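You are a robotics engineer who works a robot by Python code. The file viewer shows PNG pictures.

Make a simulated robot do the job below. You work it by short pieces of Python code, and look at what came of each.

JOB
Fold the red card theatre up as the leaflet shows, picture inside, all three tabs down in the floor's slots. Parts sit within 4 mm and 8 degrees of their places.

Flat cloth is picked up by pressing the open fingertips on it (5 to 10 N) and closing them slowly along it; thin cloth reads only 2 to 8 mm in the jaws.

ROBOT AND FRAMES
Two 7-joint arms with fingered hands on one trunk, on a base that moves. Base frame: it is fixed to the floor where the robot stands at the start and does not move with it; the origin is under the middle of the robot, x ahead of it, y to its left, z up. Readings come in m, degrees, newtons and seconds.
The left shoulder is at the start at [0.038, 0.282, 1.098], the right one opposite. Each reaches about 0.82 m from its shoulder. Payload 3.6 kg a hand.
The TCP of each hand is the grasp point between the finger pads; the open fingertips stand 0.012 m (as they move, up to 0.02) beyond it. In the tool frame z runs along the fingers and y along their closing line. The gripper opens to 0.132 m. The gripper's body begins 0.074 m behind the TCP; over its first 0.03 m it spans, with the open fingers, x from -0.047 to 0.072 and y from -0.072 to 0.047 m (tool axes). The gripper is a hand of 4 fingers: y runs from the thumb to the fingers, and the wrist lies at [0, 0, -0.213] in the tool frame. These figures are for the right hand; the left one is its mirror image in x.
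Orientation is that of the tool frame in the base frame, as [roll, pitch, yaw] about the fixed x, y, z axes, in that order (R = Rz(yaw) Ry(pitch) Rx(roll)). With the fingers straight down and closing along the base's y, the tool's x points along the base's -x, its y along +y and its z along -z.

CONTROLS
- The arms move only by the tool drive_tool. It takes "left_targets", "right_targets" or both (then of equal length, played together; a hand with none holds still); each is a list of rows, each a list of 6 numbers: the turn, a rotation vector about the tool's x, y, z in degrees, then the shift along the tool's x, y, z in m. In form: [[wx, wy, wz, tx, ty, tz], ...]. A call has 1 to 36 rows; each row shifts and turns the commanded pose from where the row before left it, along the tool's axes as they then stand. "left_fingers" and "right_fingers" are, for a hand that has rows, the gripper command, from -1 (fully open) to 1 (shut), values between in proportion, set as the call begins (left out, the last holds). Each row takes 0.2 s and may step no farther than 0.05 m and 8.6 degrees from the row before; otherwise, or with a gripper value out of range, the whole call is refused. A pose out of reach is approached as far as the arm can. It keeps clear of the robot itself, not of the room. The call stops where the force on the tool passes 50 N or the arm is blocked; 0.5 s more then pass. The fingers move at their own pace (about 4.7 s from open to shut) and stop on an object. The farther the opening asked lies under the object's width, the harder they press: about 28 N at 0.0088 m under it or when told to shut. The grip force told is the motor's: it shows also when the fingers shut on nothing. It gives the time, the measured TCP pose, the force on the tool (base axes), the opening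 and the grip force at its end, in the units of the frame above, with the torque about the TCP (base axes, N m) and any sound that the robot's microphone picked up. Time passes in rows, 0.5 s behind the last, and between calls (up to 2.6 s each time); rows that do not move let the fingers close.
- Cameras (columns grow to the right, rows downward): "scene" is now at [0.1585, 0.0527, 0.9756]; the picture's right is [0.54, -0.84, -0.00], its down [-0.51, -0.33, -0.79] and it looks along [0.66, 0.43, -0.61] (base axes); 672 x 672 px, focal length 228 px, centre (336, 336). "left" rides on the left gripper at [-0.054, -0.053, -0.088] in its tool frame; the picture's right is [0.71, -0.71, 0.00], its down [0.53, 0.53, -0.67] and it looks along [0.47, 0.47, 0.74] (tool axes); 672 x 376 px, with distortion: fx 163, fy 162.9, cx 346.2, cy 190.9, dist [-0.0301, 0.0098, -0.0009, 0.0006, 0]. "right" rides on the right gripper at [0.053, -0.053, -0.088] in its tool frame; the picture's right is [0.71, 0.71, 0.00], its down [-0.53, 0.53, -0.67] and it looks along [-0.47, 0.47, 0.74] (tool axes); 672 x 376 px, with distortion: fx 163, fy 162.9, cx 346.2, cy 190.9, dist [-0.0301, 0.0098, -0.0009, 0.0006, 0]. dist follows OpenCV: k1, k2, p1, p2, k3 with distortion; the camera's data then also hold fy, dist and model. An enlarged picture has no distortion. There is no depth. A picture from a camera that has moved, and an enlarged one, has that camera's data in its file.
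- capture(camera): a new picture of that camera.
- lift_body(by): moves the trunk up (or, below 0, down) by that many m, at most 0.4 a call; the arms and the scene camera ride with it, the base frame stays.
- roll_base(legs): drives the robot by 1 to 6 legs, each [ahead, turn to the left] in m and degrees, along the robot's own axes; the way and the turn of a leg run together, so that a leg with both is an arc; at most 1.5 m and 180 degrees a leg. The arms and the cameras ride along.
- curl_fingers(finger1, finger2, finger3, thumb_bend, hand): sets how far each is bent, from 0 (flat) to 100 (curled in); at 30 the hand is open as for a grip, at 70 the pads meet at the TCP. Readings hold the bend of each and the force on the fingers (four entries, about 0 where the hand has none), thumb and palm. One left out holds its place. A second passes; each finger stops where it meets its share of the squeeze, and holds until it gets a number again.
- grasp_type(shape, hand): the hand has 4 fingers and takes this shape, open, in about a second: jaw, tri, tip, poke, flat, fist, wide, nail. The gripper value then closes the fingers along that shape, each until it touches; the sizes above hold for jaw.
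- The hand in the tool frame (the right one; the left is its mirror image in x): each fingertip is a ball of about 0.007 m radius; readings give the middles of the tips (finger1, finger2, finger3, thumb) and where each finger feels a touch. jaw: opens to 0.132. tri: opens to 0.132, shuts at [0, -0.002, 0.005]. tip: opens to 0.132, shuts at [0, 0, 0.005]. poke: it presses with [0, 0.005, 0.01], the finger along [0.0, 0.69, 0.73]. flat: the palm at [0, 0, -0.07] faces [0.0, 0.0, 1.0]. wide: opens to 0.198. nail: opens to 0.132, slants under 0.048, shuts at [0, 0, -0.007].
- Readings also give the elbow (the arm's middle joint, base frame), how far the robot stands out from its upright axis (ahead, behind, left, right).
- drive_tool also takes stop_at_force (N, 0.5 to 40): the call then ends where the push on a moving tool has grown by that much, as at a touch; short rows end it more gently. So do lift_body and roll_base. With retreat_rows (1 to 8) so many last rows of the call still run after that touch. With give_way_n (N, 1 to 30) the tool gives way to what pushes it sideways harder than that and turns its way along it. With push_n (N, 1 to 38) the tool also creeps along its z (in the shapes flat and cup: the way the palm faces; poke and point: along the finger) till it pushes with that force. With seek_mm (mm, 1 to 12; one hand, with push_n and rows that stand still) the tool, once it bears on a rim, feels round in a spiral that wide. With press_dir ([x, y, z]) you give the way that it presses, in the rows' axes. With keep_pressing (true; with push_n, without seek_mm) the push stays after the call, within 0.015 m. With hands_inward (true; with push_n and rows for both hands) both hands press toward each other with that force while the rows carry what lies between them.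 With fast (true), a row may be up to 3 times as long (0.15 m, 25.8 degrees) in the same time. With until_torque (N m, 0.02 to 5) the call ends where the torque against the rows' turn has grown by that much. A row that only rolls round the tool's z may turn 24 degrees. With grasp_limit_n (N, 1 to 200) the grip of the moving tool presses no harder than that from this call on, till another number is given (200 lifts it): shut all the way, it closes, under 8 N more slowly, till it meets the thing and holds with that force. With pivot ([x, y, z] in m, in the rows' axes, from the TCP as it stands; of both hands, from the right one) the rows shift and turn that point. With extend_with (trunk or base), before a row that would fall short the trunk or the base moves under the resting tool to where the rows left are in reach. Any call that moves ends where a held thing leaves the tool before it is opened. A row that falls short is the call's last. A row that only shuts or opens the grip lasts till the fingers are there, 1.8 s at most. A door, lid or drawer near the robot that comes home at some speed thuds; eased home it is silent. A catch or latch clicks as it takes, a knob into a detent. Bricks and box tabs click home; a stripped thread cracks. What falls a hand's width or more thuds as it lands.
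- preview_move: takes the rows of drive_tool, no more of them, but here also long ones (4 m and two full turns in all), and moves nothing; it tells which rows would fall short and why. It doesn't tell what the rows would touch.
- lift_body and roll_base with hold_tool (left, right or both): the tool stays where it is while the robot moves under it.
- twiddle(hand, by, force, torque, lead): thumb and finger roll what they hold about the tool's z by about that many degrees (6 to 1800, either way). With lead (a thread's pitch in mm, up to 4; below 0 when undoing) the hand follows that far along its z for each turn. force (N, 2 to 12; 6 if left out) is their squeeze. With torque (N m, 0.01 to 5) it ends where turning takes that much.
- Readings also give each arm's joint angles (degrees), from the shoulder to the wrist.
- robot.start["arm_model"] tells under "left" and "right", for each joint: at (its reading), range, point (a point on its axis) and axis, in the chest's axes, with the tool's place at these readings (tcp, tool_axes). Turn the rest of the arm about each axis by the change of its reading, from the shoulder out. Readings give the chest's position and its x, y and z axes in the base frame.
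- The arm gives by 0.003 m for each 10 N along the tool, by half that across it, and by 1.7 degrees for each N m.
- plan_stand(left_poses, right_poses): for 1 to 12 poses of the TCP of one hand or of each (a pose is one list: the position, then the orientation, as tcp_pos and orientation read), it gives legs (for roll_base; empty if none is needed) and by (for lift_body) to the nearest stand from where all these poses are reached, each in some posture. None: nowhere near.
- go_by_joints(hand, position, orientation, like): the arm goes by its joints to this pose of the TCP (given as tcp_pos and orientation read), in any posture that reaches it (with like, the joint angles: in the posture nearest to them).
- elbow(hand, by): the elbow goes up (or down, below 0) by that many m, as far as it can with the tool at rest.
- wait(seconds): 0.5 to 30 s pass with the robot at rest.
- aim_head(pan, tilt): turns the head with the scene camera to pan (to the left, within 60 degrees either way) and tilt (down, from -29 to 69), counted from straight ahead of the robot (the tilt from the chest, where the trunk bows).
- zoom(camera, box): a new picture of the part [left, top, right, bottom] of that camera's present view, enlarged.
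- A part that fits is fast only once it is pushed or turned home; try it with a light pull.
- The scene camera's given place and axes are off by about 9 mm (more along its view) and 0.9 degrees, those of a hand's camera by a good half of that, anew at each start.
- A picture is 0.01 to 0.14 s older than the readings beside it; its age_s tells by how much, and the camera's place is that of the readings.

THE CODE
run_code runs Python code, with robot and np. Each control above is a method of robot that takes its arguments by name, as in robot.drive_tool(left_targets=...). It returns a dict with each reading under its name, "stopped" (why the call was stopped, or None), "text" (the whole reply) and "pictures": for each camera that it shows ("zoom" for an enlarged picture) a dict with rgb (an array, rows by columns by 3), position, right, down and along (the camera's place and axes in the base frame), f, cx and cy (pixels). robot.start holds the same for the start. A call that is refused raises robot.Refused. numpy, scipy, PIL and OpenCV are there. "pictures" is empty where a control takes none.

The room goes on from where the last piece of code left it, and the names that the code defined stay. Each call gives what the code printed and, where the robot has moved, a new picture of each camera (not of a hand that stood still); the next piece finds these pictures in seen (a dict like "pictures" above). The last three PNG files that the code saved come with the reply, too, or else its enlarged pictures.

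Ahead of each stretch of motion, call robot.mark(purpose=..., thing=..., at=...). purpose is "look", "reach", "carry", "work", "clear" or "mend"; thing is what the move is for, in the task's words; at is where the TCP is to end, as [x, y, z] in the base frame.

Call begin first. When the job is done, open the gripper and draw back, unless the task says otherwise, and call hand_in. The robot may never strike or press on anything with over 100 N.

Request:
begin()

```text
The code runs in /workdir/runs/start0.
time_s: 0.0
left_tcp_pos: [0.3426, 0.4474, 0.9709]
left_orientation: [-180.0, 0.0, -179.9]
left_ft_force: [0.0, 0.4, -0.2]
left_torque: [0.01, -0.02, 0.0]
left_gripper_width: 0.132
left_finger_force: 0.1
left_shape: jaw
left_bend: [30.0, 30.0, 30.0, 30.0]
left_finger forces: [0.0, 0.0, 0.1, 0.1, 0.0, 0.0]
left_fingertips: [[-0.0736, 0.0001, 0.0049], [-0.0001, 0.0732, 0.0052], [0.0728, 0.0004, 0.0051], [0.0001, -0.0726, 0.005]]
left_joint angles: [21.5, 87.7, 0.5, 118.5, 97.6, -106.6, 126.4]
left_elbow: [0.1051, 0.5889, 1.099]
right_tcp_pos: [0.3493, 0.06, 0.9684]
right_orientation: [-179.9, 0.0, 180.0]
right_ft_force: [-0.4, 1.0, -0.2]
right_torque: [0.0, -0.02, 0.03]
right_gripper_width: 0.1317
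right_finger_force: 0.0
right_shape: jaw
right_bend: [30.0, 30.0, 30.0, 30.0]
right_finger forces: [0.1, 0.0, 0.0, 0.1, 0.0, 0.1]
right_fingertips: [[0.0714, 0.0002, 0.0055], [0.0, 0.0722, 0.0048], [-0.0718, 0.0, 0.0038], [0.0001, -0.0733, 0.0053]]
right_joint angles: [84.6, 6.5, -49.4, 93.0, 79.2, -115.1, 7.0]
right_elbow: [0.354, -0.2021, 1.0655]
trunk travel left (down, up): [-0.374, 0.301]
robot x, y, heading: [-0.0007, 0.0006, -0.1]
stands out: [0.43, 0.26, 0.656, 0.351]
chest position: [0.0122, -0.0003, 1.096]
chest axes: [[0.9987, 0.0, -0.0504], [0.0, 1.0, -0.0001], [0.0504, 0.0001, 0.9987]]
head pan, tilt: [33.0, 37.6]
at 0 s; pictures: scene, right, left
```

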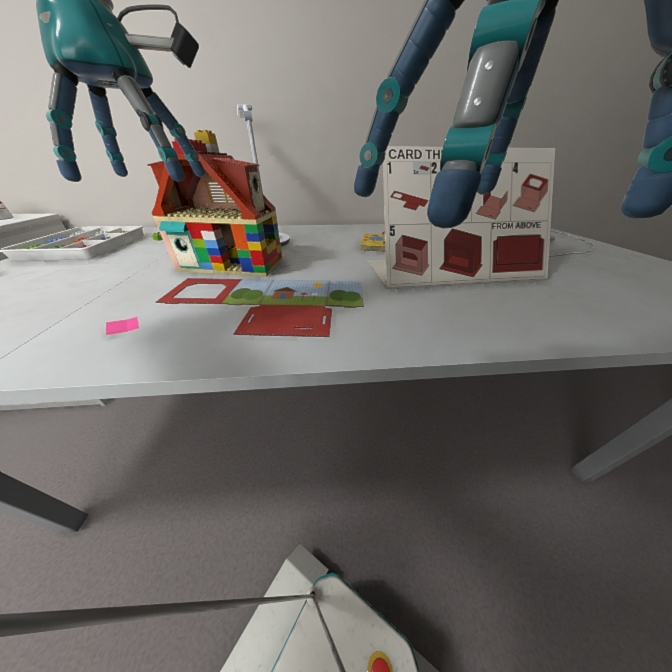

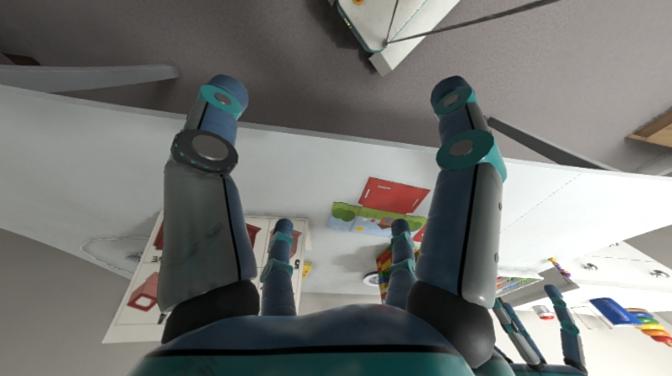

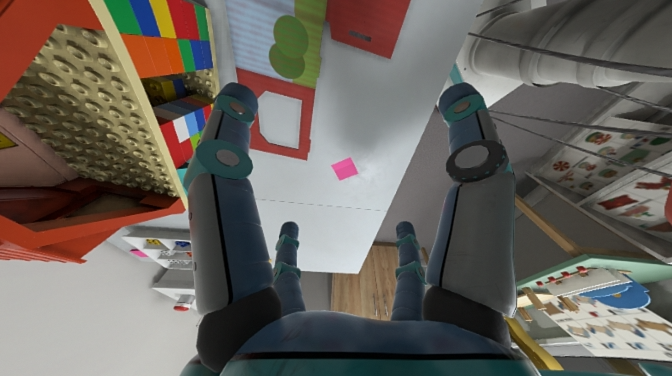

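```python
from PIL import Image
import os, json
print(robot.start.keys())
print({k:(v if k!='rgb' else v.shape) for k,v in robot.start['pictures']['scene'].items()})
print({k:(v if k!='rgb' else v.shape) for k,v in robot.start['pictures']['left'].items()})
print({k:(v if k!='rgb' else v.shape) for k,v in robot.start['pictures']['right'].items()})
print(robot.start['arm_model'])
def Z(cam,box,name):
    r=robot.zoom(camera=cam,box=box)
    p=r['pictures']['zoom']
    Image.fromarray(p['rgb']).save(name+'.png')
    return p
z1=Z('scene',[380,130,560,310],'z1')
z2=Z('scene',[150,200,370,420],'z2')
print({k:(v if k!='rgb' else v.shape) for k,v in z1.items()})
z3=Z('right',[90,190,330,360],'z3')
```

```text
dict_keys(['stopped', 'text', 'time_s', 'left_tcp_pos', 'left_orientation', 'left_ft_force', 'left_torque', 'left_gripper_width', 'left_finger_force', 'left_shape', 'left_bend', 'left_finger forces', 'left_fingertips', 'left_joint angles', 'left_elbow', 'right_tcp_pos', 'right_orientation', 'right_ft_force', 'right_torque', 'right_gripper_width', 'right_finger_force', 'right_shape', 'right_bend', 'right_finger forces', 'right_fingertips', 'right_joint angles', 'right_elbow', 'trunk travel left (down, up)', 'robot x, y, heading', 'stands out', 'chest position', 'chest axes', 'head pan, tilt', 'pictures', 'arm_model'])
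{'position': array([0.1585, 0.0527, 0.9756]), 'right': array([ 5.439e-01, -8.391e-01, -4.000e-04]), 'down': array([-0.5121, -0.3316, -0.7923]), 'along': array([ 0.6647,  0.4311, -0.6101]), 'f': 227.6, 'cx': 336.0, 'cy': 336.0, 'age_s': 0.024, 'rgb': (672, 672, 3)}
{'position': array([0.3963, 0.396 , 1.0587]), 'right': array([-0.7069, -0.7073,  0.0009]), 'down': array([-0.5253,  0.5258,  0.6691]), 'along': array([-0.4738,  0.4724, -0.7432]), 'f': 163.0, 'cx': 346.2, 'cy': 190.9, 'fy': 162.9, 'dist': array([-0.0301,  0.0098, -0.0009,  0.0006,  0.    ]), 'model': 'radial', 'age_s': 0.037, 'rgb': (376, 672, 3)}
{'position': array([0.2941, 0.0071, 1.0569]), 'right': array([-7.069e-01,  7.073e-01, -5.000e-04]), 'down': array([0.5262, 0.5265, 0.6677]), 'along': array([ 0.4726,  0.4719, -0.7443]), 'f': 163.0, 'cx': 346.2, 'cy': 190.9, 'fy': 162.9, 'dist': array([-0.0301,  0.0098, -0.0009,  0.0006,  0.    ]), 'model': 'radial', 'age_s': 0.037, 'rgb': (376, 672, 3)}
{'left': {'at': [21.52, 87.7, 0.45, 118.48, 97.64, -106.57, 126.36], 'range': [[-66.0, 170.0], [-23.0, 147.0], [-147.0, 147.0], [2.0, 144.0], [-164.0, 164.0], [-115.0, 115.0], [-172.0, 172.0]], 'point': [[0.0191, 0.2145, 0.0015], [0.0264, 0.2821, 0.0028], [0.0379, 0.375, 0.0012], [0.0917, 0.5886, 0.0078], [0.1774, 0.5601, 0.0421], [0.3256, 0.4489, 0.1055], [0.3284, 0.4489, 0.0506]], 'axis': [[0.0002, -0.9553, -0.2956], [0.93, -0.1084, 0.3512], [-0.1224, -0.9923, 0.0177], [0.3539, -0.0603, -0.9333], [-0.7566, 0.5681, -0.3236], [-0.592, -0.8054, -0.0299], [-0.0504, -0.0001, 0.9987]], 'slides': [False, False, False, False, False, False, False], 'tcp': [0.3363, 0.4489, -0.1071], 'tool_axes': [[-0.9987, -0.0002, -0.0504], [-0.0002, 1.0, 0.0001], [0.0504, 0.0001, -0.9987]]}, 'right': {'at': [84.63, 6.46, -49.37, 93.03, 79.22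, -115.13, 7.02], 'range': [[-66.0, 170.0], [-23.0, 147.0], [-147.0, 147.0], [2.0, 144.0], [-164.0, 164.0], [-115.0, 115.0], [-172.0, 172.0]], 'point': [[0.0191, -0.2147, 0.0015], [0.0391, -0.2773, 0.0189], [0.1306, -0.2632, 0.0056], [0.342, -0.2038, -0.0134], [0.3582, -0.1152, 0.0216], [0.3324, 0.0608, 0.1036], [0.3352, 0.0608, 0.0487]], 'axis': [[-0.0002, -0.9554, 0.2954], [-0.0928, -0.2942, -0.9512], [0.9783, 0.1507, -0.1421], [0.191, -0.3914, 0.9002], [-0.1317, 0.8986, 0.4186], [0.9913, 0.1218, 0.0504], [0.0508, 0.0001, -0.9987]], 'slides': [False, False, False, False, False, False, False], 'tcp': [0.3432, 0.0608, -0.109], 'tool_axes': [[-0.9987, 0.0005, -0.0508], [0.0005, 1.0, 0.0001], [0.0508, 0.0001, -0.9987]]}}
{'position': array([0.1585, 0.0527, 0.9756]), 'right': array([ 5.439e-01, -8.391e-01, -4.000e-04]), 'down': array([-0.5121, -0.3316, -0.7923]), 'along': array([ 0.6647,  0.4311, -0.6101]), 'f': 849.7, 'cx': -164.3, 'cy': 769.1, 'age_s': 0.024, 'rgb': (672, 672, 3)}
at 0 s; pictures: z1.png, z2.png, z3.png
```

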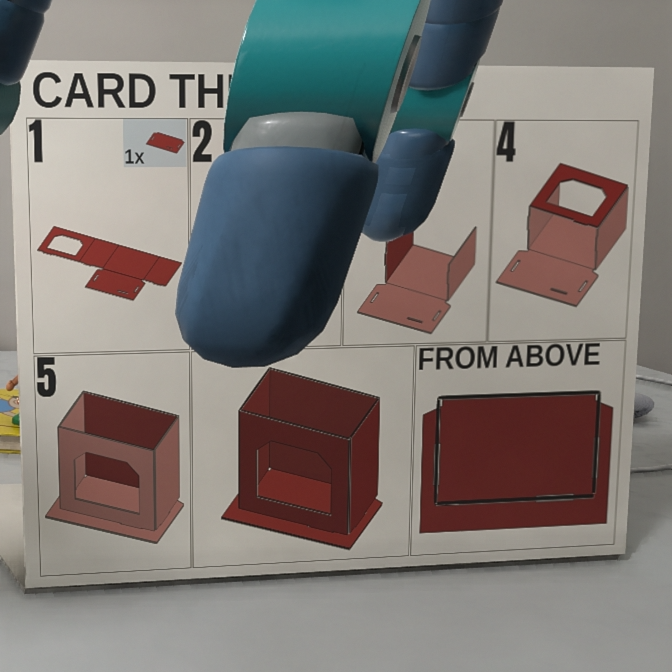

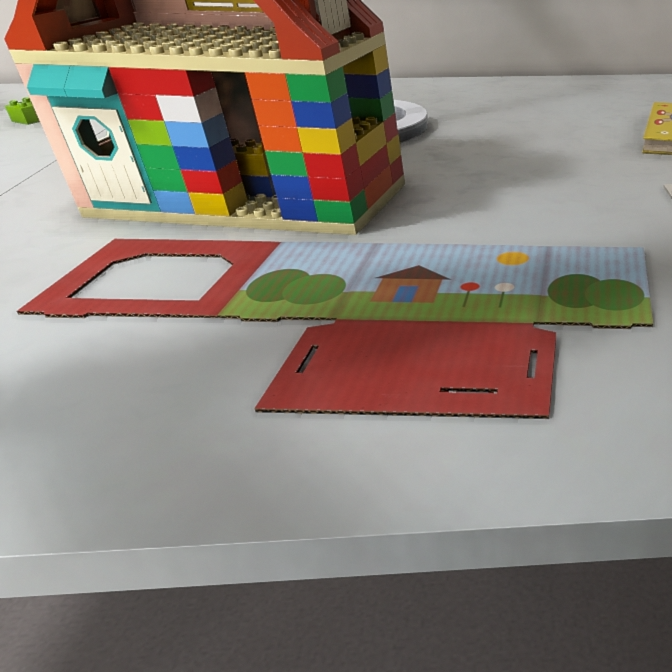

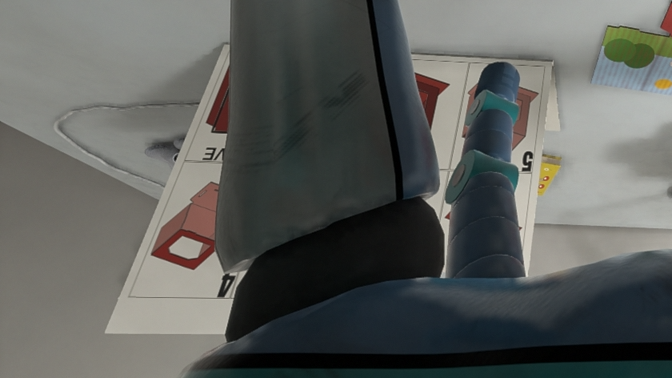

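```python
a=Z('scene',[384,155,444,215],'z1')
b=Z('scene',[470,155,560,245],'z2')
c=Z('scene',[384,200,494,310],'z3')
```

```text
at 0 s; pictures: z1.png, z2.png, z3.png
```

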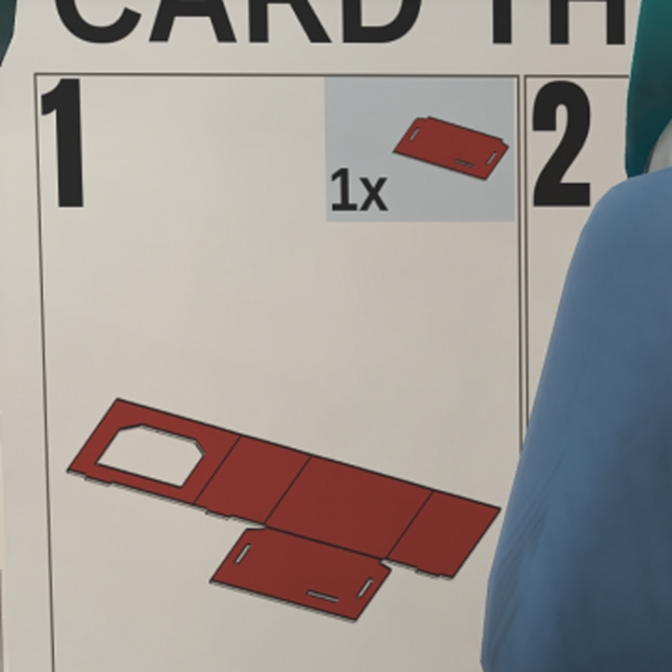

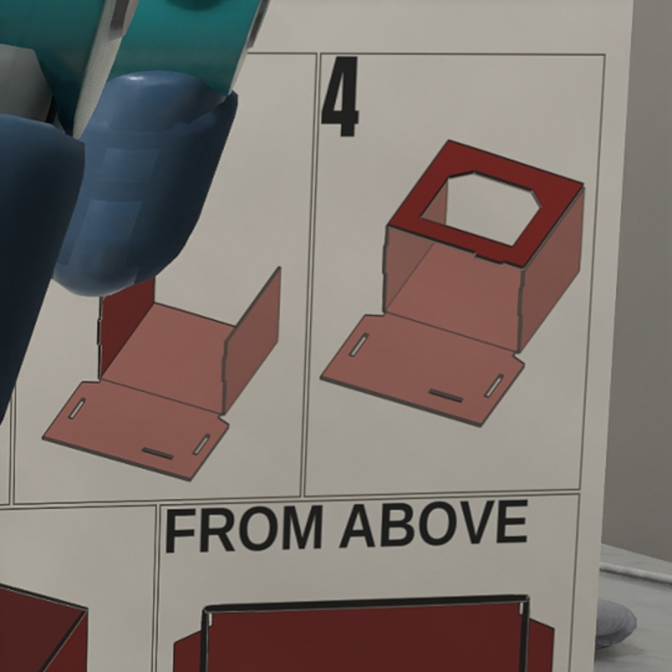

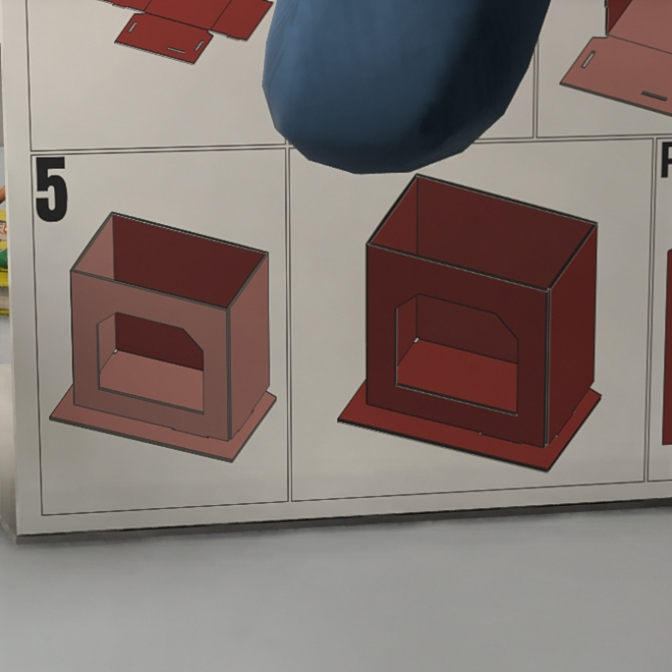

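```python
sa=Z('scene',[150,240,262,352],'z1')
sb=Z('scene',[225,240,375,390],'z2')
la=Z('left',[200,0,440,180],'z3')
```

```text
at 0 s; pictures: z1.png, z2.png, z3.png
```

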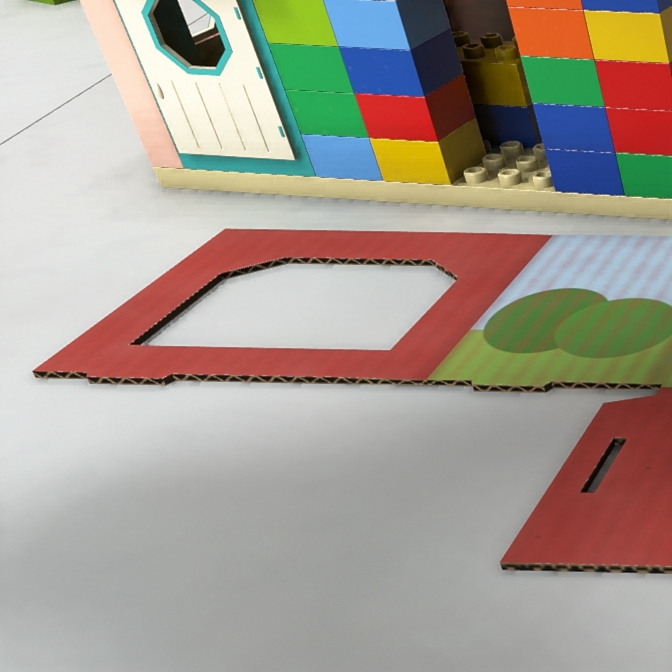

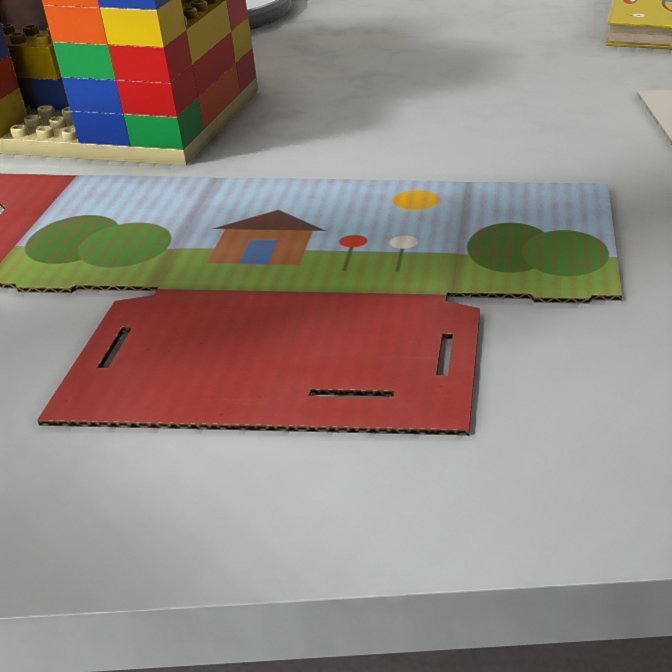

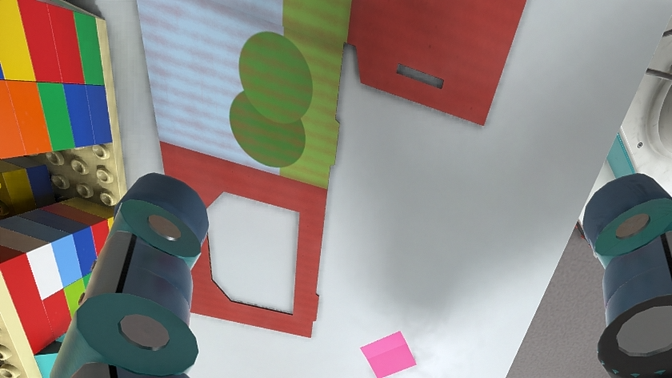

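```python
ra=Z('right',[322,160,442,250],'z1')
def ray(p,u,v):
    fy=p.get('fy',p['f'])
    x=(u-p['cx'])/p['f']; y=(v-p['cy'])/fy
    if 'dist' in p and p['dist'] is not None:
        import cv2
        K=np.array([[p['f'],0,p['cx']],[0,fy,p['cy']],[0,0,1]])
        x,y=cv2.undistortPoints(np.array([[[u,v]]],float),K,np.array(p['dist']))[0,0]
    d=np.array(p['right'])*x+np.array(p['down'])*y+np.array(p['along'])
    return np.array(p['position']),d/np.linalg.norm(d)
def tri(*obs):
    A=np.zeros((3,3));b=np.zeros(3)
    rs=[ray(*o) for o in obs]
    for o,d in rs:
        M=np.eye(3)-np.outer(d,d);A+=M;b+=M@o
    X=np.linalg.solve(A,b)
    return X,[np.linalg.norm(np.cross(X-o,d)) for o,d in rs]
def onz(p,u,v,z):
    o,d=ray(p,u,v);return o+d*(z-o[2])/d[2]
np.set_printoptions(precision=4,suppress=True)
for s,l in [((33,371),(311,336)),((552,235),(160,141)),((428,379),(328,189)),((501,563),(484,125)),((604,402),(361,83))]:
    print(tri((sa,*s),(la,*l)))
print({k:(v if k!='rgb' else v.shape) for k,v in la.items()})
```

```text
(array([0.3141, 0.6021, 0.7357]), [np.float64(0.007571914098657814), np.float64(0.0075719140986579055)])
(array([0.4941, 0.542 , 0.7391]), [np.float64(0.010577755345916257), np.float64(0.010577755345916142)])
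(array([0.3865, 0.4762, 0.7393]), [np.float64(0.008814921134675642), np.float64(0.00881492113467565)])
(array([0.3303, 0.3624, 0.7417]), [np.float64(0.008862429548707933), np.float64(0.00886242954870791)])
(array([0.4085, 0.41  , 0.7418]), [np.float64(0.009565668079454533), np.float64(0.00956566807945449)])
{'position': array([0.3963, 0.396 , 1.0587]), 'right': array([-0.7069, -0.7073,  0.0009]), 'down': array([-0.5253,  0.5258,  0.6691]), 'along': array([-0.4738,  0.4724, -0.7432]), 'f': 334.5, 'cx': 391.5, 'cy': 399.9, 'age_s': 0.037, 'rgb': (378, 672, 3)}
at 0 s; pictures: z1.png
```

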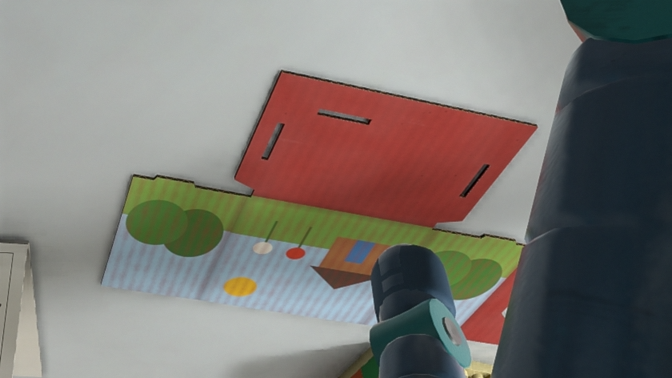

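```python
obs={
 'F_on':[('sa',33,371),('la',311,336)],
 'F_of':[('sa',226,229)],
 'FL_f':[('sa',552,235),('la',160,141)],
 'FL_n':[('sa',428,379),('la',328,189)],
 'fl_nl':[('sa',501,563),('la',484,125),('ra',537,126)],
 'fl_sl':[('sa',604,402),('la',361,83),('ra',463,220)],
 'fl_nr':[('sb',469,430),('ra',281,72)],
 'fl_sr':[('sb',480,308),('ra',235,177)],
 'R_on':[('sb',622,296),('ra',133,176)],
 'R_of':[('sb',608,184),('ra',101,284)],
 'neck_r':[('sb',447,294),('ra',252,195)],
 'neck_l':[('sb',158,288),('ra',434,229)],
 'sun':[('sb',416,199.5),('ra',240,287)],
 'redfl':[('sb',353,241.5),('ra',295.5,253.5)],
 'whfl':[('sb',403.5,242),('ra',262,248)],
}
P={'sa':sa,'sb':sb,'la':la,'ra':ra}
for k,v in obs.items():
    print(k,[ (o[0],onz(P[o[0]],o[1],o[2],0.74)[:2]) for o in v], tri(*[(P[o[0]],o[1],o[2]) for o in v])[0] if len(v)>1 else '')
q1=Z('scene',[30,60,220,250],'z1')
q2=Z('scene',[340,0,672,332],'z2')
q3=Z('scene',[380,200,492,312],'z3')
q3=Z('scene',[480,210,560,290],'z3')
```

```text
F_on [('sa', array([0.3074, 0.603 ])), ('la', array([0.3219, 0.5943]))] [0.3141 0.6021 0.7357]
F_of [('sa', array([0.4125, 0.6654]))] 
FL_f [('sa', array([0.4832, 0.5447])), ('la', array([0.5029, 0.5362]))] [0.4941 0.542  0.7391]
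FL_n [('sa', array([0.3793, 0.4814])), ('la', array([0.394 , 0.4713]))] [0.3865 0.4762 0.7393]
fl_nl [('sa', array([0.3246, 0.3704])), ('la', array([0.3377, 0.3577])), ('ra', array([0.3374, 0.3622]))] [0.3328 0.3624 0.741 ]
fl_sl [('sa', array([0.402 , 0.4174])), ('la', array([0.4167, 0.405 ])), ('ra', array([0.4165, 0.4106]))] [0.4113 0.4101 0.7411]
fl_nr [('sb', array([0.4094, 0.2282])), ('ra', array([0.4239, 0.2159]))] [0.4356 0.2409 0.713 ]
fl_sr [('sb', array([0.4863, 0.2745])), ('ra', array([0.5023, 0.2623]))] [0.5226 0.2934 0.7111]
R_on [('sb', array([0.5304, 0.226 ])), ('ra', array([0.5501, 0.2131]))] [0.5794 0.2429 0.7061]
R_of [('sb', array([0.6351, 0.2889])), ('ra', array([0.6594, 0.2775]))] [0.7072 0.3189 0.7013]
neck_r [('sb', array([0.4884, 0.2941])), ('ra', array([0.506 , 0.2838]))] [0.5277 0.3178 0.7093]
neck_l [('sb', array([0.4203, 0.4095])), ('ra', array([0.4365, 0.4047]))] [0.4492 0.4452 0.7122]
sun [('sb', array([0.5616, 0.366 ])), ('ra', array([0.5841, 0.3585]))] [0.6194 0.4063 0.7036]
redfl [('sb', array([0.5054, 0.3634])), ('ra', array([0.5257, 0.356 ]))] [0.5518 0.4004 0.7061]
whfl [('sb', array([0.5187, 0.3419])), ('ra', array([0.5393, 0.3331]))] [0.5676 0.3763 0.7053]
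at 0 s; pictures: z1.png, z2.png, z3.png
```

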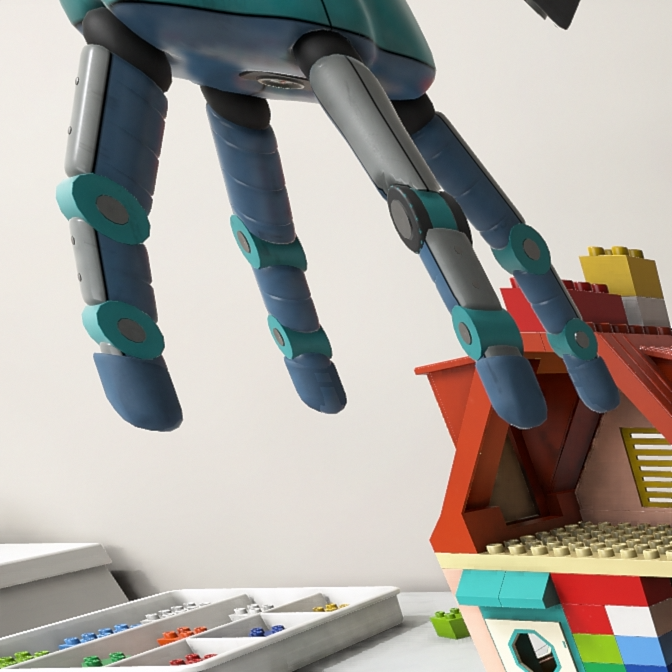

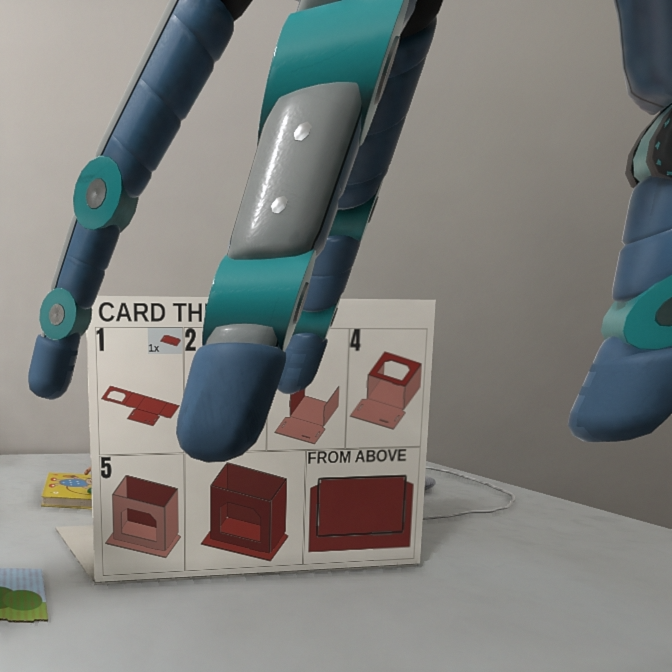

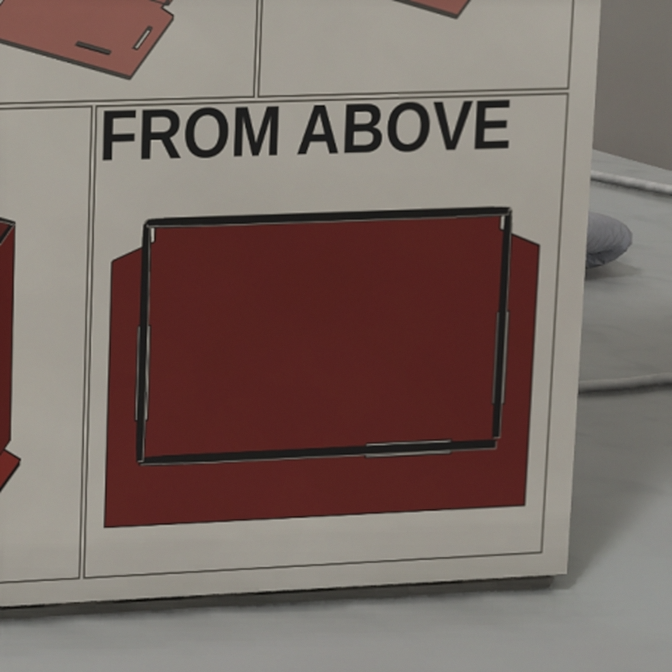

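```python
from scipy.spatial.transform import Rotation as Rot
from PIL import ImageDraw
def Rof(rpy): return Rot.from_euler('xyz',rpy,degrees=True).as_matrix()
def proj(p,X):
    d=np.array(X)-np.array(p['position'])
    x=d@np.array(p['right']);y=d@np.array(p['down']);z=d@np.array(p['along'])
    x=x/z;y=y/z
    if 'dist' in p and p['dist'] is not None:
        k1,k2,p1,p2,k3=p['dist'];r2=x*x+y*y;k=1+k1*r2+k2*r2*r2+k3*r2**3
        x,y=x*k+2*p1*x*y+p2*(r2+2*x*x), y*k+p1*(r2+2*y*y)+2*p2*x*y
    return np.array([p['cx']+p['f']*x,p['cy']+p.get('fy',p['f'])*y]),z
def tips(r,h):
    return np.array(r[h+'_tcp_pos'])+np.array(r[h+'_fingertips'])@Rof(r[h+'_orientation']).T
S=robot.start
for q,h,n in((q1,'left','z1'),(q2,'right','z2')):
    im=Image.fromarray(q['rgb']).resize((1344,1344),Image.LANCZOS);d=ImageDraw.Draw(im)
    for X in tips(S,h):
        uv,z=proj(q,X);r=0.007*q['f']/z
        print(h,X,uv,r)
        d.ellipse([2*(uv[0]-r),2*(uv[1]-r),2*(uv[0]+r),2*(uv[1]+r)],outline='red')
    im.save(n+'.png')
```

```text
left [0.4162 0.4476 0.966 ] [639.2673 384.6482] 16.218311285476844
left [0.3426 0.5206 0.9657] [369.1062 387.1625] 17.068230063324993
left [0.2698 0.4477 0.9658] [210.9784 396.5514] 22.516256830932864
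left [0.3426 0.3748 0.9659] [569.7594 393.4904] 21.08927158426677
right [0.2779 0.0602 0.9629] [291.0426 406.9415] 35.69627120358922
right [0.3493 0.1322 0.9635] [ 93.2854 367.1348] 19.13982349796192
right [0.4211 0.06   0.9646] [333.4491 359.8665] 17.488091309523714
right [ 0.3492 -0.0133  0.9632] [684.4299 392.9884] 30.466714343859795
at 0 s; pictures: z1.png, z2.png
```

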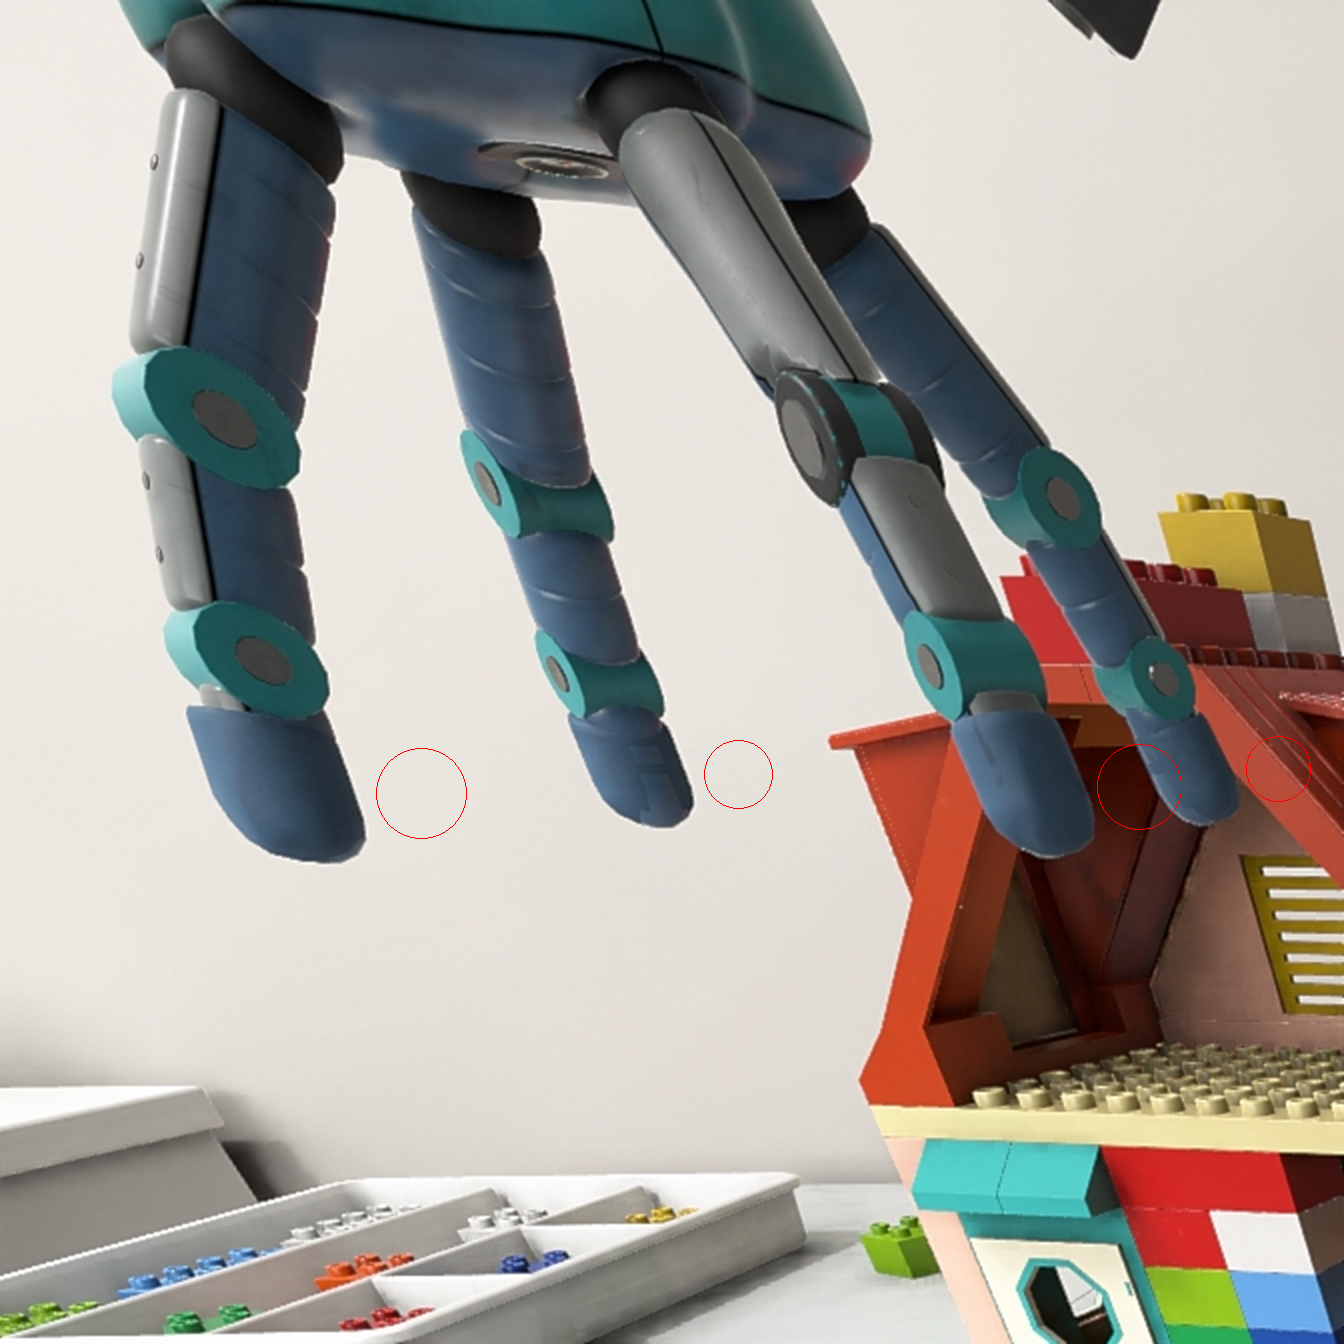

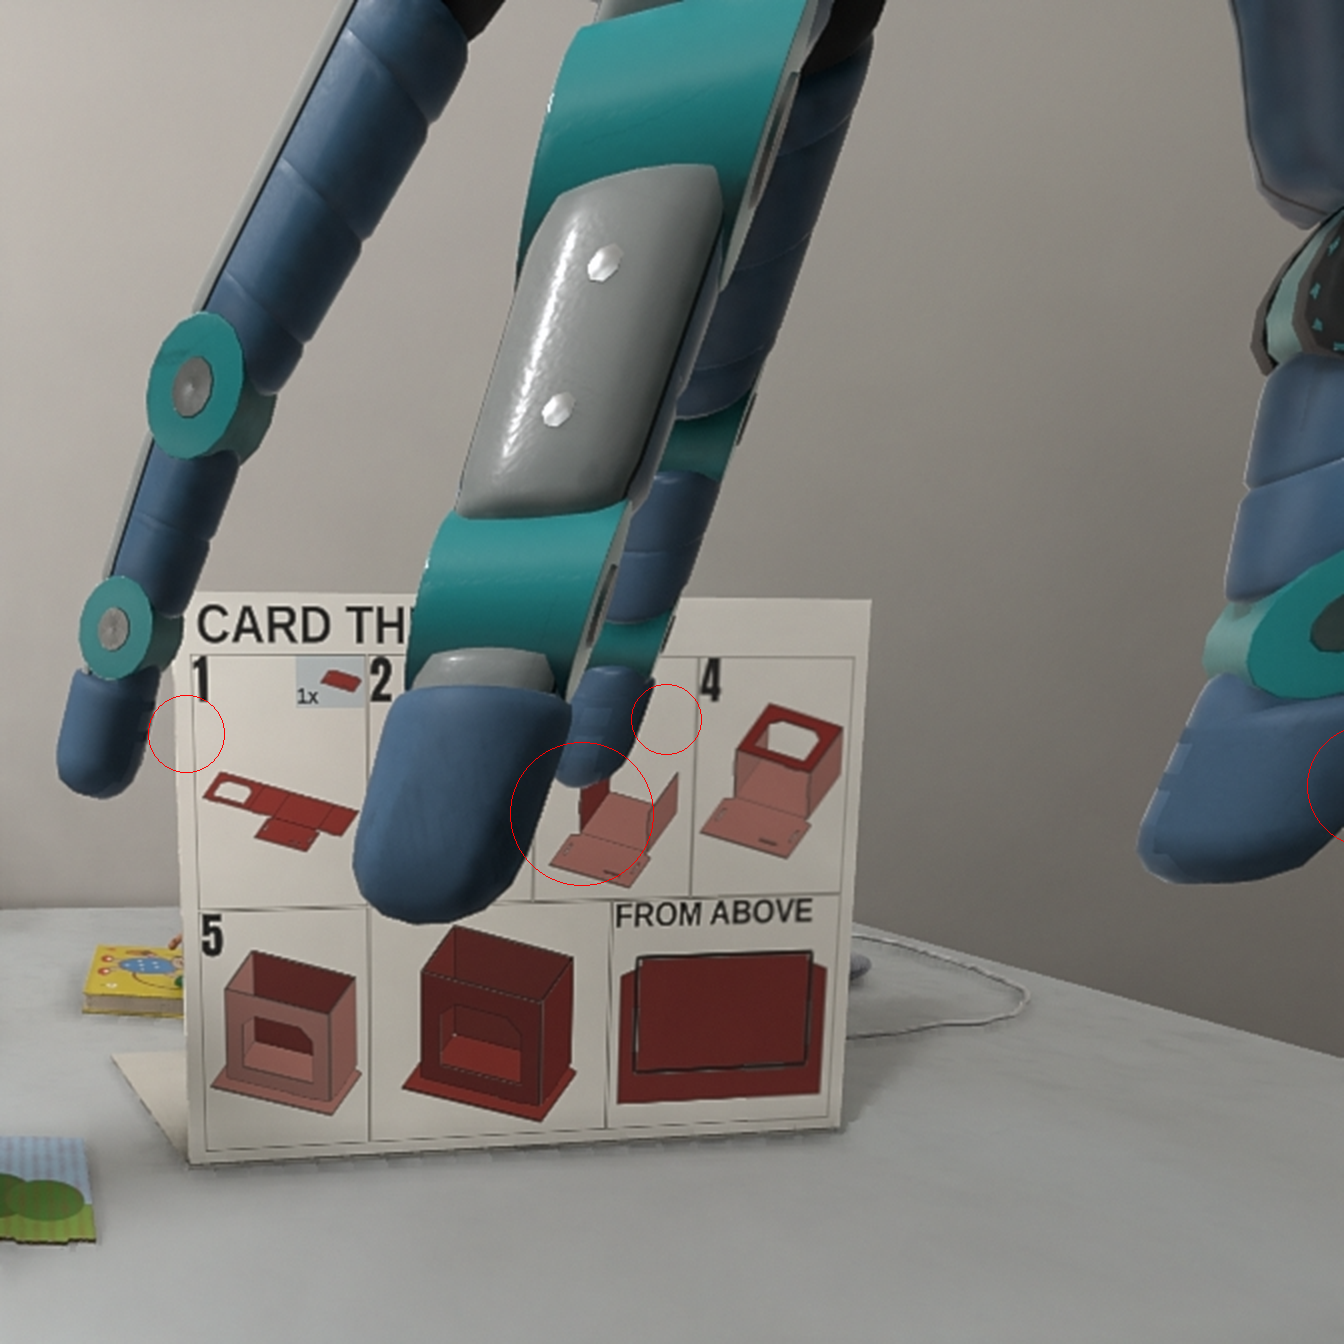

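```python
hz={}
for h,n in(('left','z1'),('right','z2')):
    q=robot.zoom(camera=h,box=[170,60,520,256])['pictures']['zoom'];hz[h]=q
    H,W=q['rgb'].shape[:2]
    im=Image.fromarray(q['rgb']).resize((2*W,2*H),Image.LANCZOS);d=ImageDraw.Draw(im)
    for X in tips(S,h):
        uv,z=proj(q,X);r=0.007*q['f']/z
        print(h,X,2*uv,2*r)
        d.ellipse([2*(uv[0]-r),2*(uv[1]-r),2*(uv[0]+r),2*(uv[1]+r)],outline='red')
    im.save(n+'.png')
e1=Z('scene',[320,270,376,326],'z3')
```

```text
left [0.4162 0.4476 0.966 ] [308.4992 171.9824] 51.021139239249386
left [0.3426 0.5206 0.9657] [477.6987 627.9249] 27.884141826625765
left [0.2698 0.4477 0.9658] [888.1539 627.7603] 27.892381616966617
left [0.3426 0.3748 0.9659] [1060.6159  176.138 ] 50.70128194427284
right [0.2779 0.0602 0.9629] [1020.961  199.21 ] 48.973409599732726
right [0.3493 0.1322 0.9635] [873.437  630.9448] 27.66412340606245
right [0.4211 0.06   0.9646] [469.7229 633.8317] 27.83976358835475
right [ 0.3492 -0.0133  0.9632] [299.2919 188.0575] 49.67415196238644
at 0 s; pictures: z1.png, z2.png, z3.png
```

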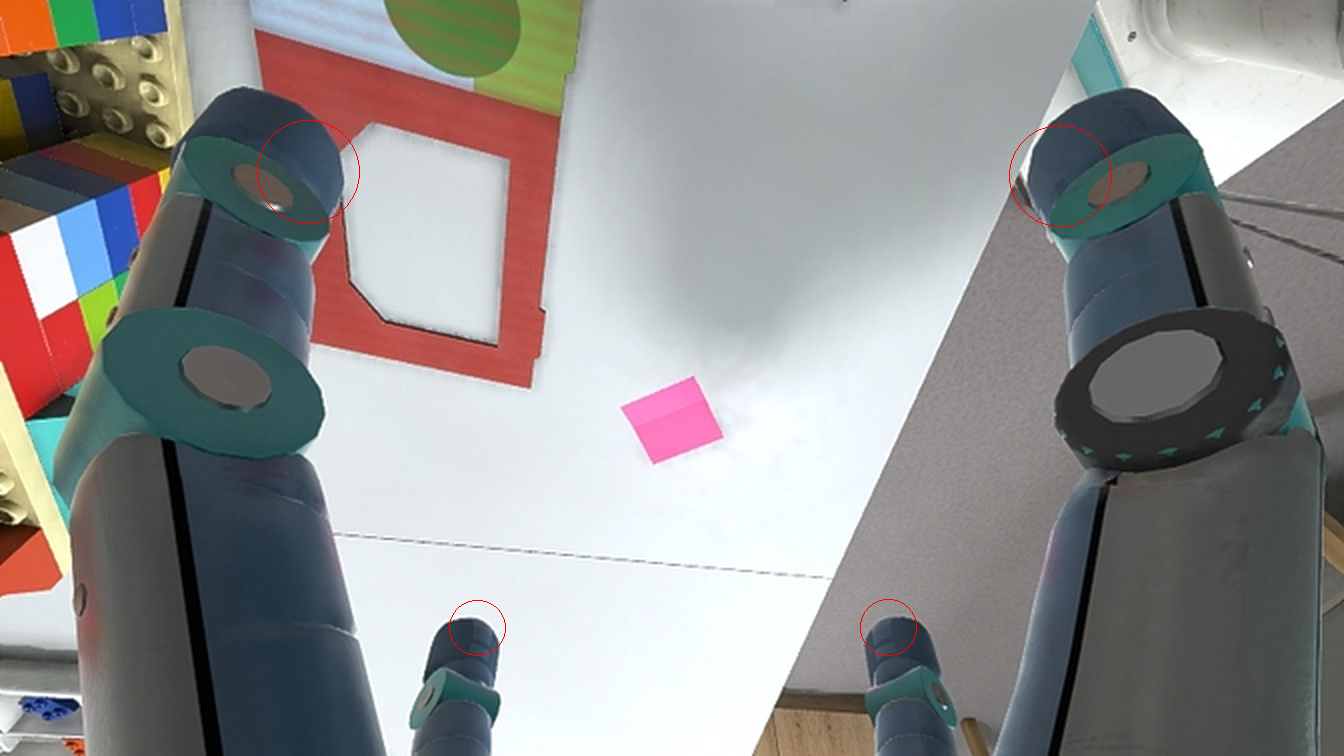

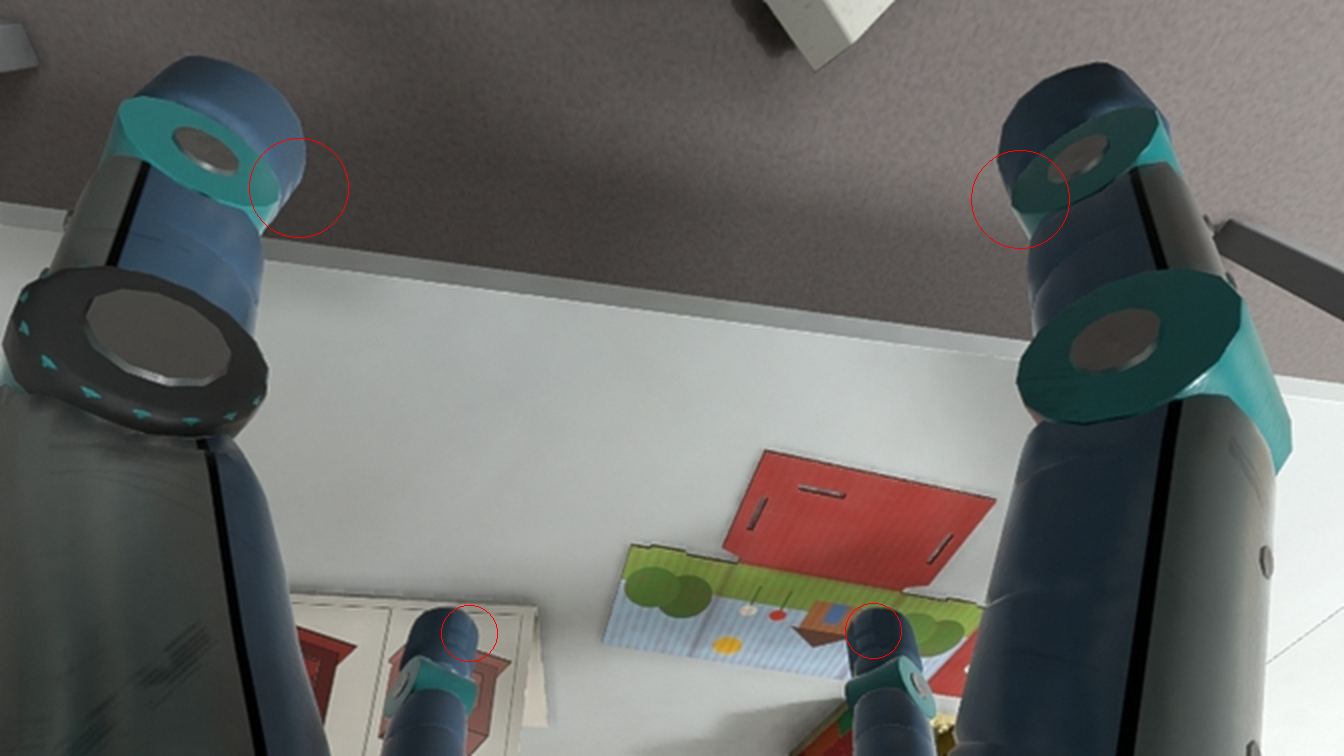

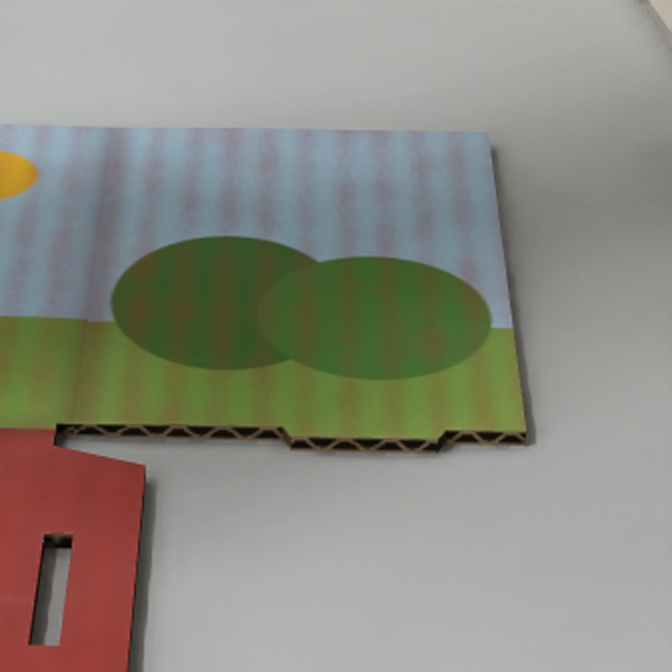

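```python
from scipy.optimize import least_squares
def corr(p,e):
    C=np.array([p['right'],p['down'],p['along']]).T
    U,_,Vt=np.linalg.svd(C);C=U@Vt
    q=dict(p);q['position']=np.array(p['position'])+C@e[:3]
    C2=C@Rot.from_rotvec(e[3:6]).as_matrix()
    q['right'],q['down'],q['along']=C2.T
    return q
camof={'sa':0,'sb':0,'la':1,'ra':2}
tl=tips(S,'left');tr=tips(S,'right')
tipobs=[(q1,0,tl[0],(1204,791),3),(q1,0,tl[1],(657,793),3),(q1,0,tl[2],(314,815),3),(q1,0,tl[3],(1048,812),3),
        (q2,0,tr[0],(425,850),5),(q2,0,tr[1],(96,757),3),(q2,0,tr[2],(590,750),3),(q2,0,tr[3],(1228,812),8),
        (hz['left'],1,tl[1],(468,646),3),(hz['left'],1,tl[2],(895,645),3),
        (hz['right'],2,tr[1],(877,635),3),(hz['right'],2,tr[2],(448,636),3)]
keys=[k for k in obs]
def unpack(x):
    return x[:18].reshape(3,6),x[18],dict(zip(keys,x[19:].reshape(-1,2)))
def res(x):
    E,z,pts=unpack(x);r=[]
    for i,s in enumerate((1,.6,.6)):
        r+=list(E[i,:3]/(np.array([.006,.006,.008])*s))+list(E[i,3:]/(np.radians(.6)*s))
    for p,c,X,uv,sg in tipobs:
        r+=list((proj(corr(p,E[c]),X)[0]-np.array(uv)/2)/sg)
    for k,v in obs.items():
        for n,u,w in v:
            r+=list((proj(corr(P[n],E[camof[n]]),[*pts[k],z])[0]-[u,w])/1.0)
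    # squareness
    du=pts['R_on']-pts['F_on'];du/=np.linalg.norm(du);dv=np.array([-du[1],du[0]])
    for a,b in (('F_on','F_of'),('FL_n','FL_f'),('R_on','R_of'),('fl_nl','fl_sl'),('fl_nr','fl_sr')): r.append((pts[a]-pts[b])@du/.0003)
    for a,b in (('F_of','R_of'),('FL_f','R_of'),('FL_n','R_on'),('fl_nl','fl_nr'),('fl_sl','fl_sr')): r.append((pts[a]-pts[b])@dv/.0003)
    return np.array(r)
x0=np.r_[np.zeros(18),0.74,np.concatenate([onz(P[obs[k][0][0]],*obs[k][0][1:],.74)[:2] for k in keys])]
sol=least_squares(res,x0,x_scale=0.01)
E,zc,pts=unpack(sol.x)
print(sol.cost,zc,np.sqrt(np.diag(np.linalg.inv(sol.jac.T@sol.jac)))[18:23]);print(E[:,:3],np.degrees(E[:,3:]))
du=pts['R_on']-pts['F_on'];du/=np.linalg.norm(du);dv=np.array([-du[1],du[0]])
O=(pts['neck_l']+pts['neck_r'])/2
print('heading',np.degrees(np.arctan2(dv[1],dv[0])),O)
def uvof(X): return np.array([(X[:2]-O)@du,(X[:2]-O)@dv])
for k in keys: print(k,uvof(pts[k]))
sbc=corr(sb,E[0]);sac=corr(sa,E[0]);e1c=corr(e1,E[0]);scc=corr(S['pictures']['scene'],E[0])
for n,p,l in (('slotL',sac,[(613,438),(626,438),(594,492),(581,492)]),('slotF',sbc,[(311,390),(394,392),(394,397),(309,395)]),('slotR',e1c,[(44,534),(73,535),(61,645),(29,644)]),
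   ('tabR',e1c,[(283,427),(290,437),(438,439),(445,430),(526,432),(57,424),(55,446),(146,465),(73,424),(112,127),(489,133)]),('tabL',sac,[(471,380),(473,385),(545,386),(553,382)]),('tabF',sac,[(87,372),(88,377),(164,378),(175,373)]),
   ('win',sac,[(130,345),(391,350),(459,277),(431,260),(287,257),(218,274)])):
    print(n,[list(np.round(1000*uvof(onz(p,*a,zc)),1)) for a in l])
print('table edge',[uvof(onz(scc,*a,zc-.003)) for a in[(0,392),(336,372),(672,351)]])
print('house',[uvof(onz(p,*a,zc-.003)) for p,a in[(sac,(162,187)),(sbc,(187,164)),(sbc,(257,92))]])
print('leaflet',[uvof(onz(scc,*a,zc-.003)) for a in[(387,288),(547,279),(368,261)]])
print('sticky',[uvof(onz(scc,*a,zc-.003)) for a in[(106,321),(137,317),(138,329),(107,335)]])
print('robot',uvof(np.zeros(3)))
# thickness
X=onz(e1c,526,432,zc)
for t in(.002,.003,.004): print(t,proj(e1c,X-[0,0,t])[0])
```

```text
16.76401818275325 0.7421230378677436 [0.0012 0.0009 0.0023 0.0014 0.0025]
[[ 0.0137 -0.0029 -0.0007]
 [ 0.0001 -0.0027  0.0049]
 [ 0.0018  0.0015  0.0077]] [[ 0.214   0.4516 -0.0253]
 [-0.1072  0.1244 -0.0546]
 [ 0.1562  0.1442 -0.1784]]
heading 30.82758327412626 [0.4682 0.341 ]
F_on [-0.2903  0.0015]
F_of [-0.2903  0.1249]
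FL_f [-0.1503  0.1248]
FL_n [-0.1501  0.0015]
fl_nl [-0.0829 -0.1031]
fl_sl [-0.0831 -0.0127]
fl_nr [ 0.0833 -0.1031]
fl_sr [ 0.0834 -0.0128]
R_on [0.1486 0.0015]
R_of [0.1486 0.1248]
neck_r [ 0.0675 -0.0004]
neck_l [-0.0675  0.0004]
sun [0.0436 0.1014]
redfl [0.0167 0.0511]
whfl [0.0422 0.0514]
slotL [[np.float64(-72.8), np.float64(-34.7)], [np.float64(-68.6), np.float64(-34.5)], [np.float64(-68.4), np.float64(-66.2)], [np.float64(-72.4), np.float64(-66.4)]]
slotF [[np.float64(18.4), np.float64(-79.2)], [np.float64(51.9), np.float64(-79.3)], [np.float64(52.3), np.float64(-82.8)], [np.float64(18.2), np.float64(-82.7)]]
slotR [[np.float64(67.9), np.float64(-34.8)], [np.float64(72.6), np.float64(-34.9)], [np.float64(72.8), np.float64(-66.6)], [np.float64(67.9), np.float64(-66.5)]]
tabR [[np.float64(106.5), np.float64(1.4)], [np.float64(107.7), np.float64(-1.9)], [np.float64(133.1), np.float64(-1.6)], [np.float64(134.5), np.float64(1.5)], [np.float64(148.4), np.float64(1.4)], [np.float64(67.5), np.float64(0.9)], [np.float64(67.7), np.float64(-6.6)], [np.float64(83.5), np.float64(-12.3)], [np.float64(70.2), np.float64(1.1)], [np.float64(70.2), np.float64(125.3)], [np.float64(148.9), np.float64(125.6)]]
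tabL [[np.float64(-134.6), np.float64(1.4)], [np.float64(-132.5), np.float64(-2.1)], [np.float64(-107.3), np.float64(-1.8)], [np.float64(-105.6), np.float64(1.1)]]
tabF [[np.float64(-271.2), np.float64(1.7)], [np.float64(-268.6), np.float64(-1.8)], [np.float64(-241.8), np.float64(-1.5)], [np.float64(-240.1), np.float64(2.2)]]
win [[np.float64(-268.3), np.float64(21.9)], [np.float64(-172.3), np.float64(21.9)], [np.float64(-172.9), np.float64(82.9)], [np.float64(-190.8), np.float64(98.1)], [np.float64(-250.3), np.float64(98.5)], [np.float64(-269.4), np.float64(81.7)]]
table edge [array([-0.3383, -0.235 ]), array([ 0.0966, -0.184 ]), array([ 0.6361, -0.1186])]
house [array([-0.35  ,  0.1769]), array([-0.0954,  0.1504]), array([-0.0813,  0.2737])]
leaflet [array([0.2102, 0.095 ]), array([0.6354, 0.1658]), array([0.1798, 0.2812])]
sticky [array([-0.3393, -0.0687]), array([-0.2915, -0.053 ]), array([-0.2611, -0.0916]), array([-0.3015, -0.1109])]
robot [ 0.0529 -0.5768]
0.002 [525.0855 442.1215]
0.003 [524.6301 447.1627]
0.004 [524.1757 452.191 ]
at 0 s; pictures: none, as the robot has not moved
```

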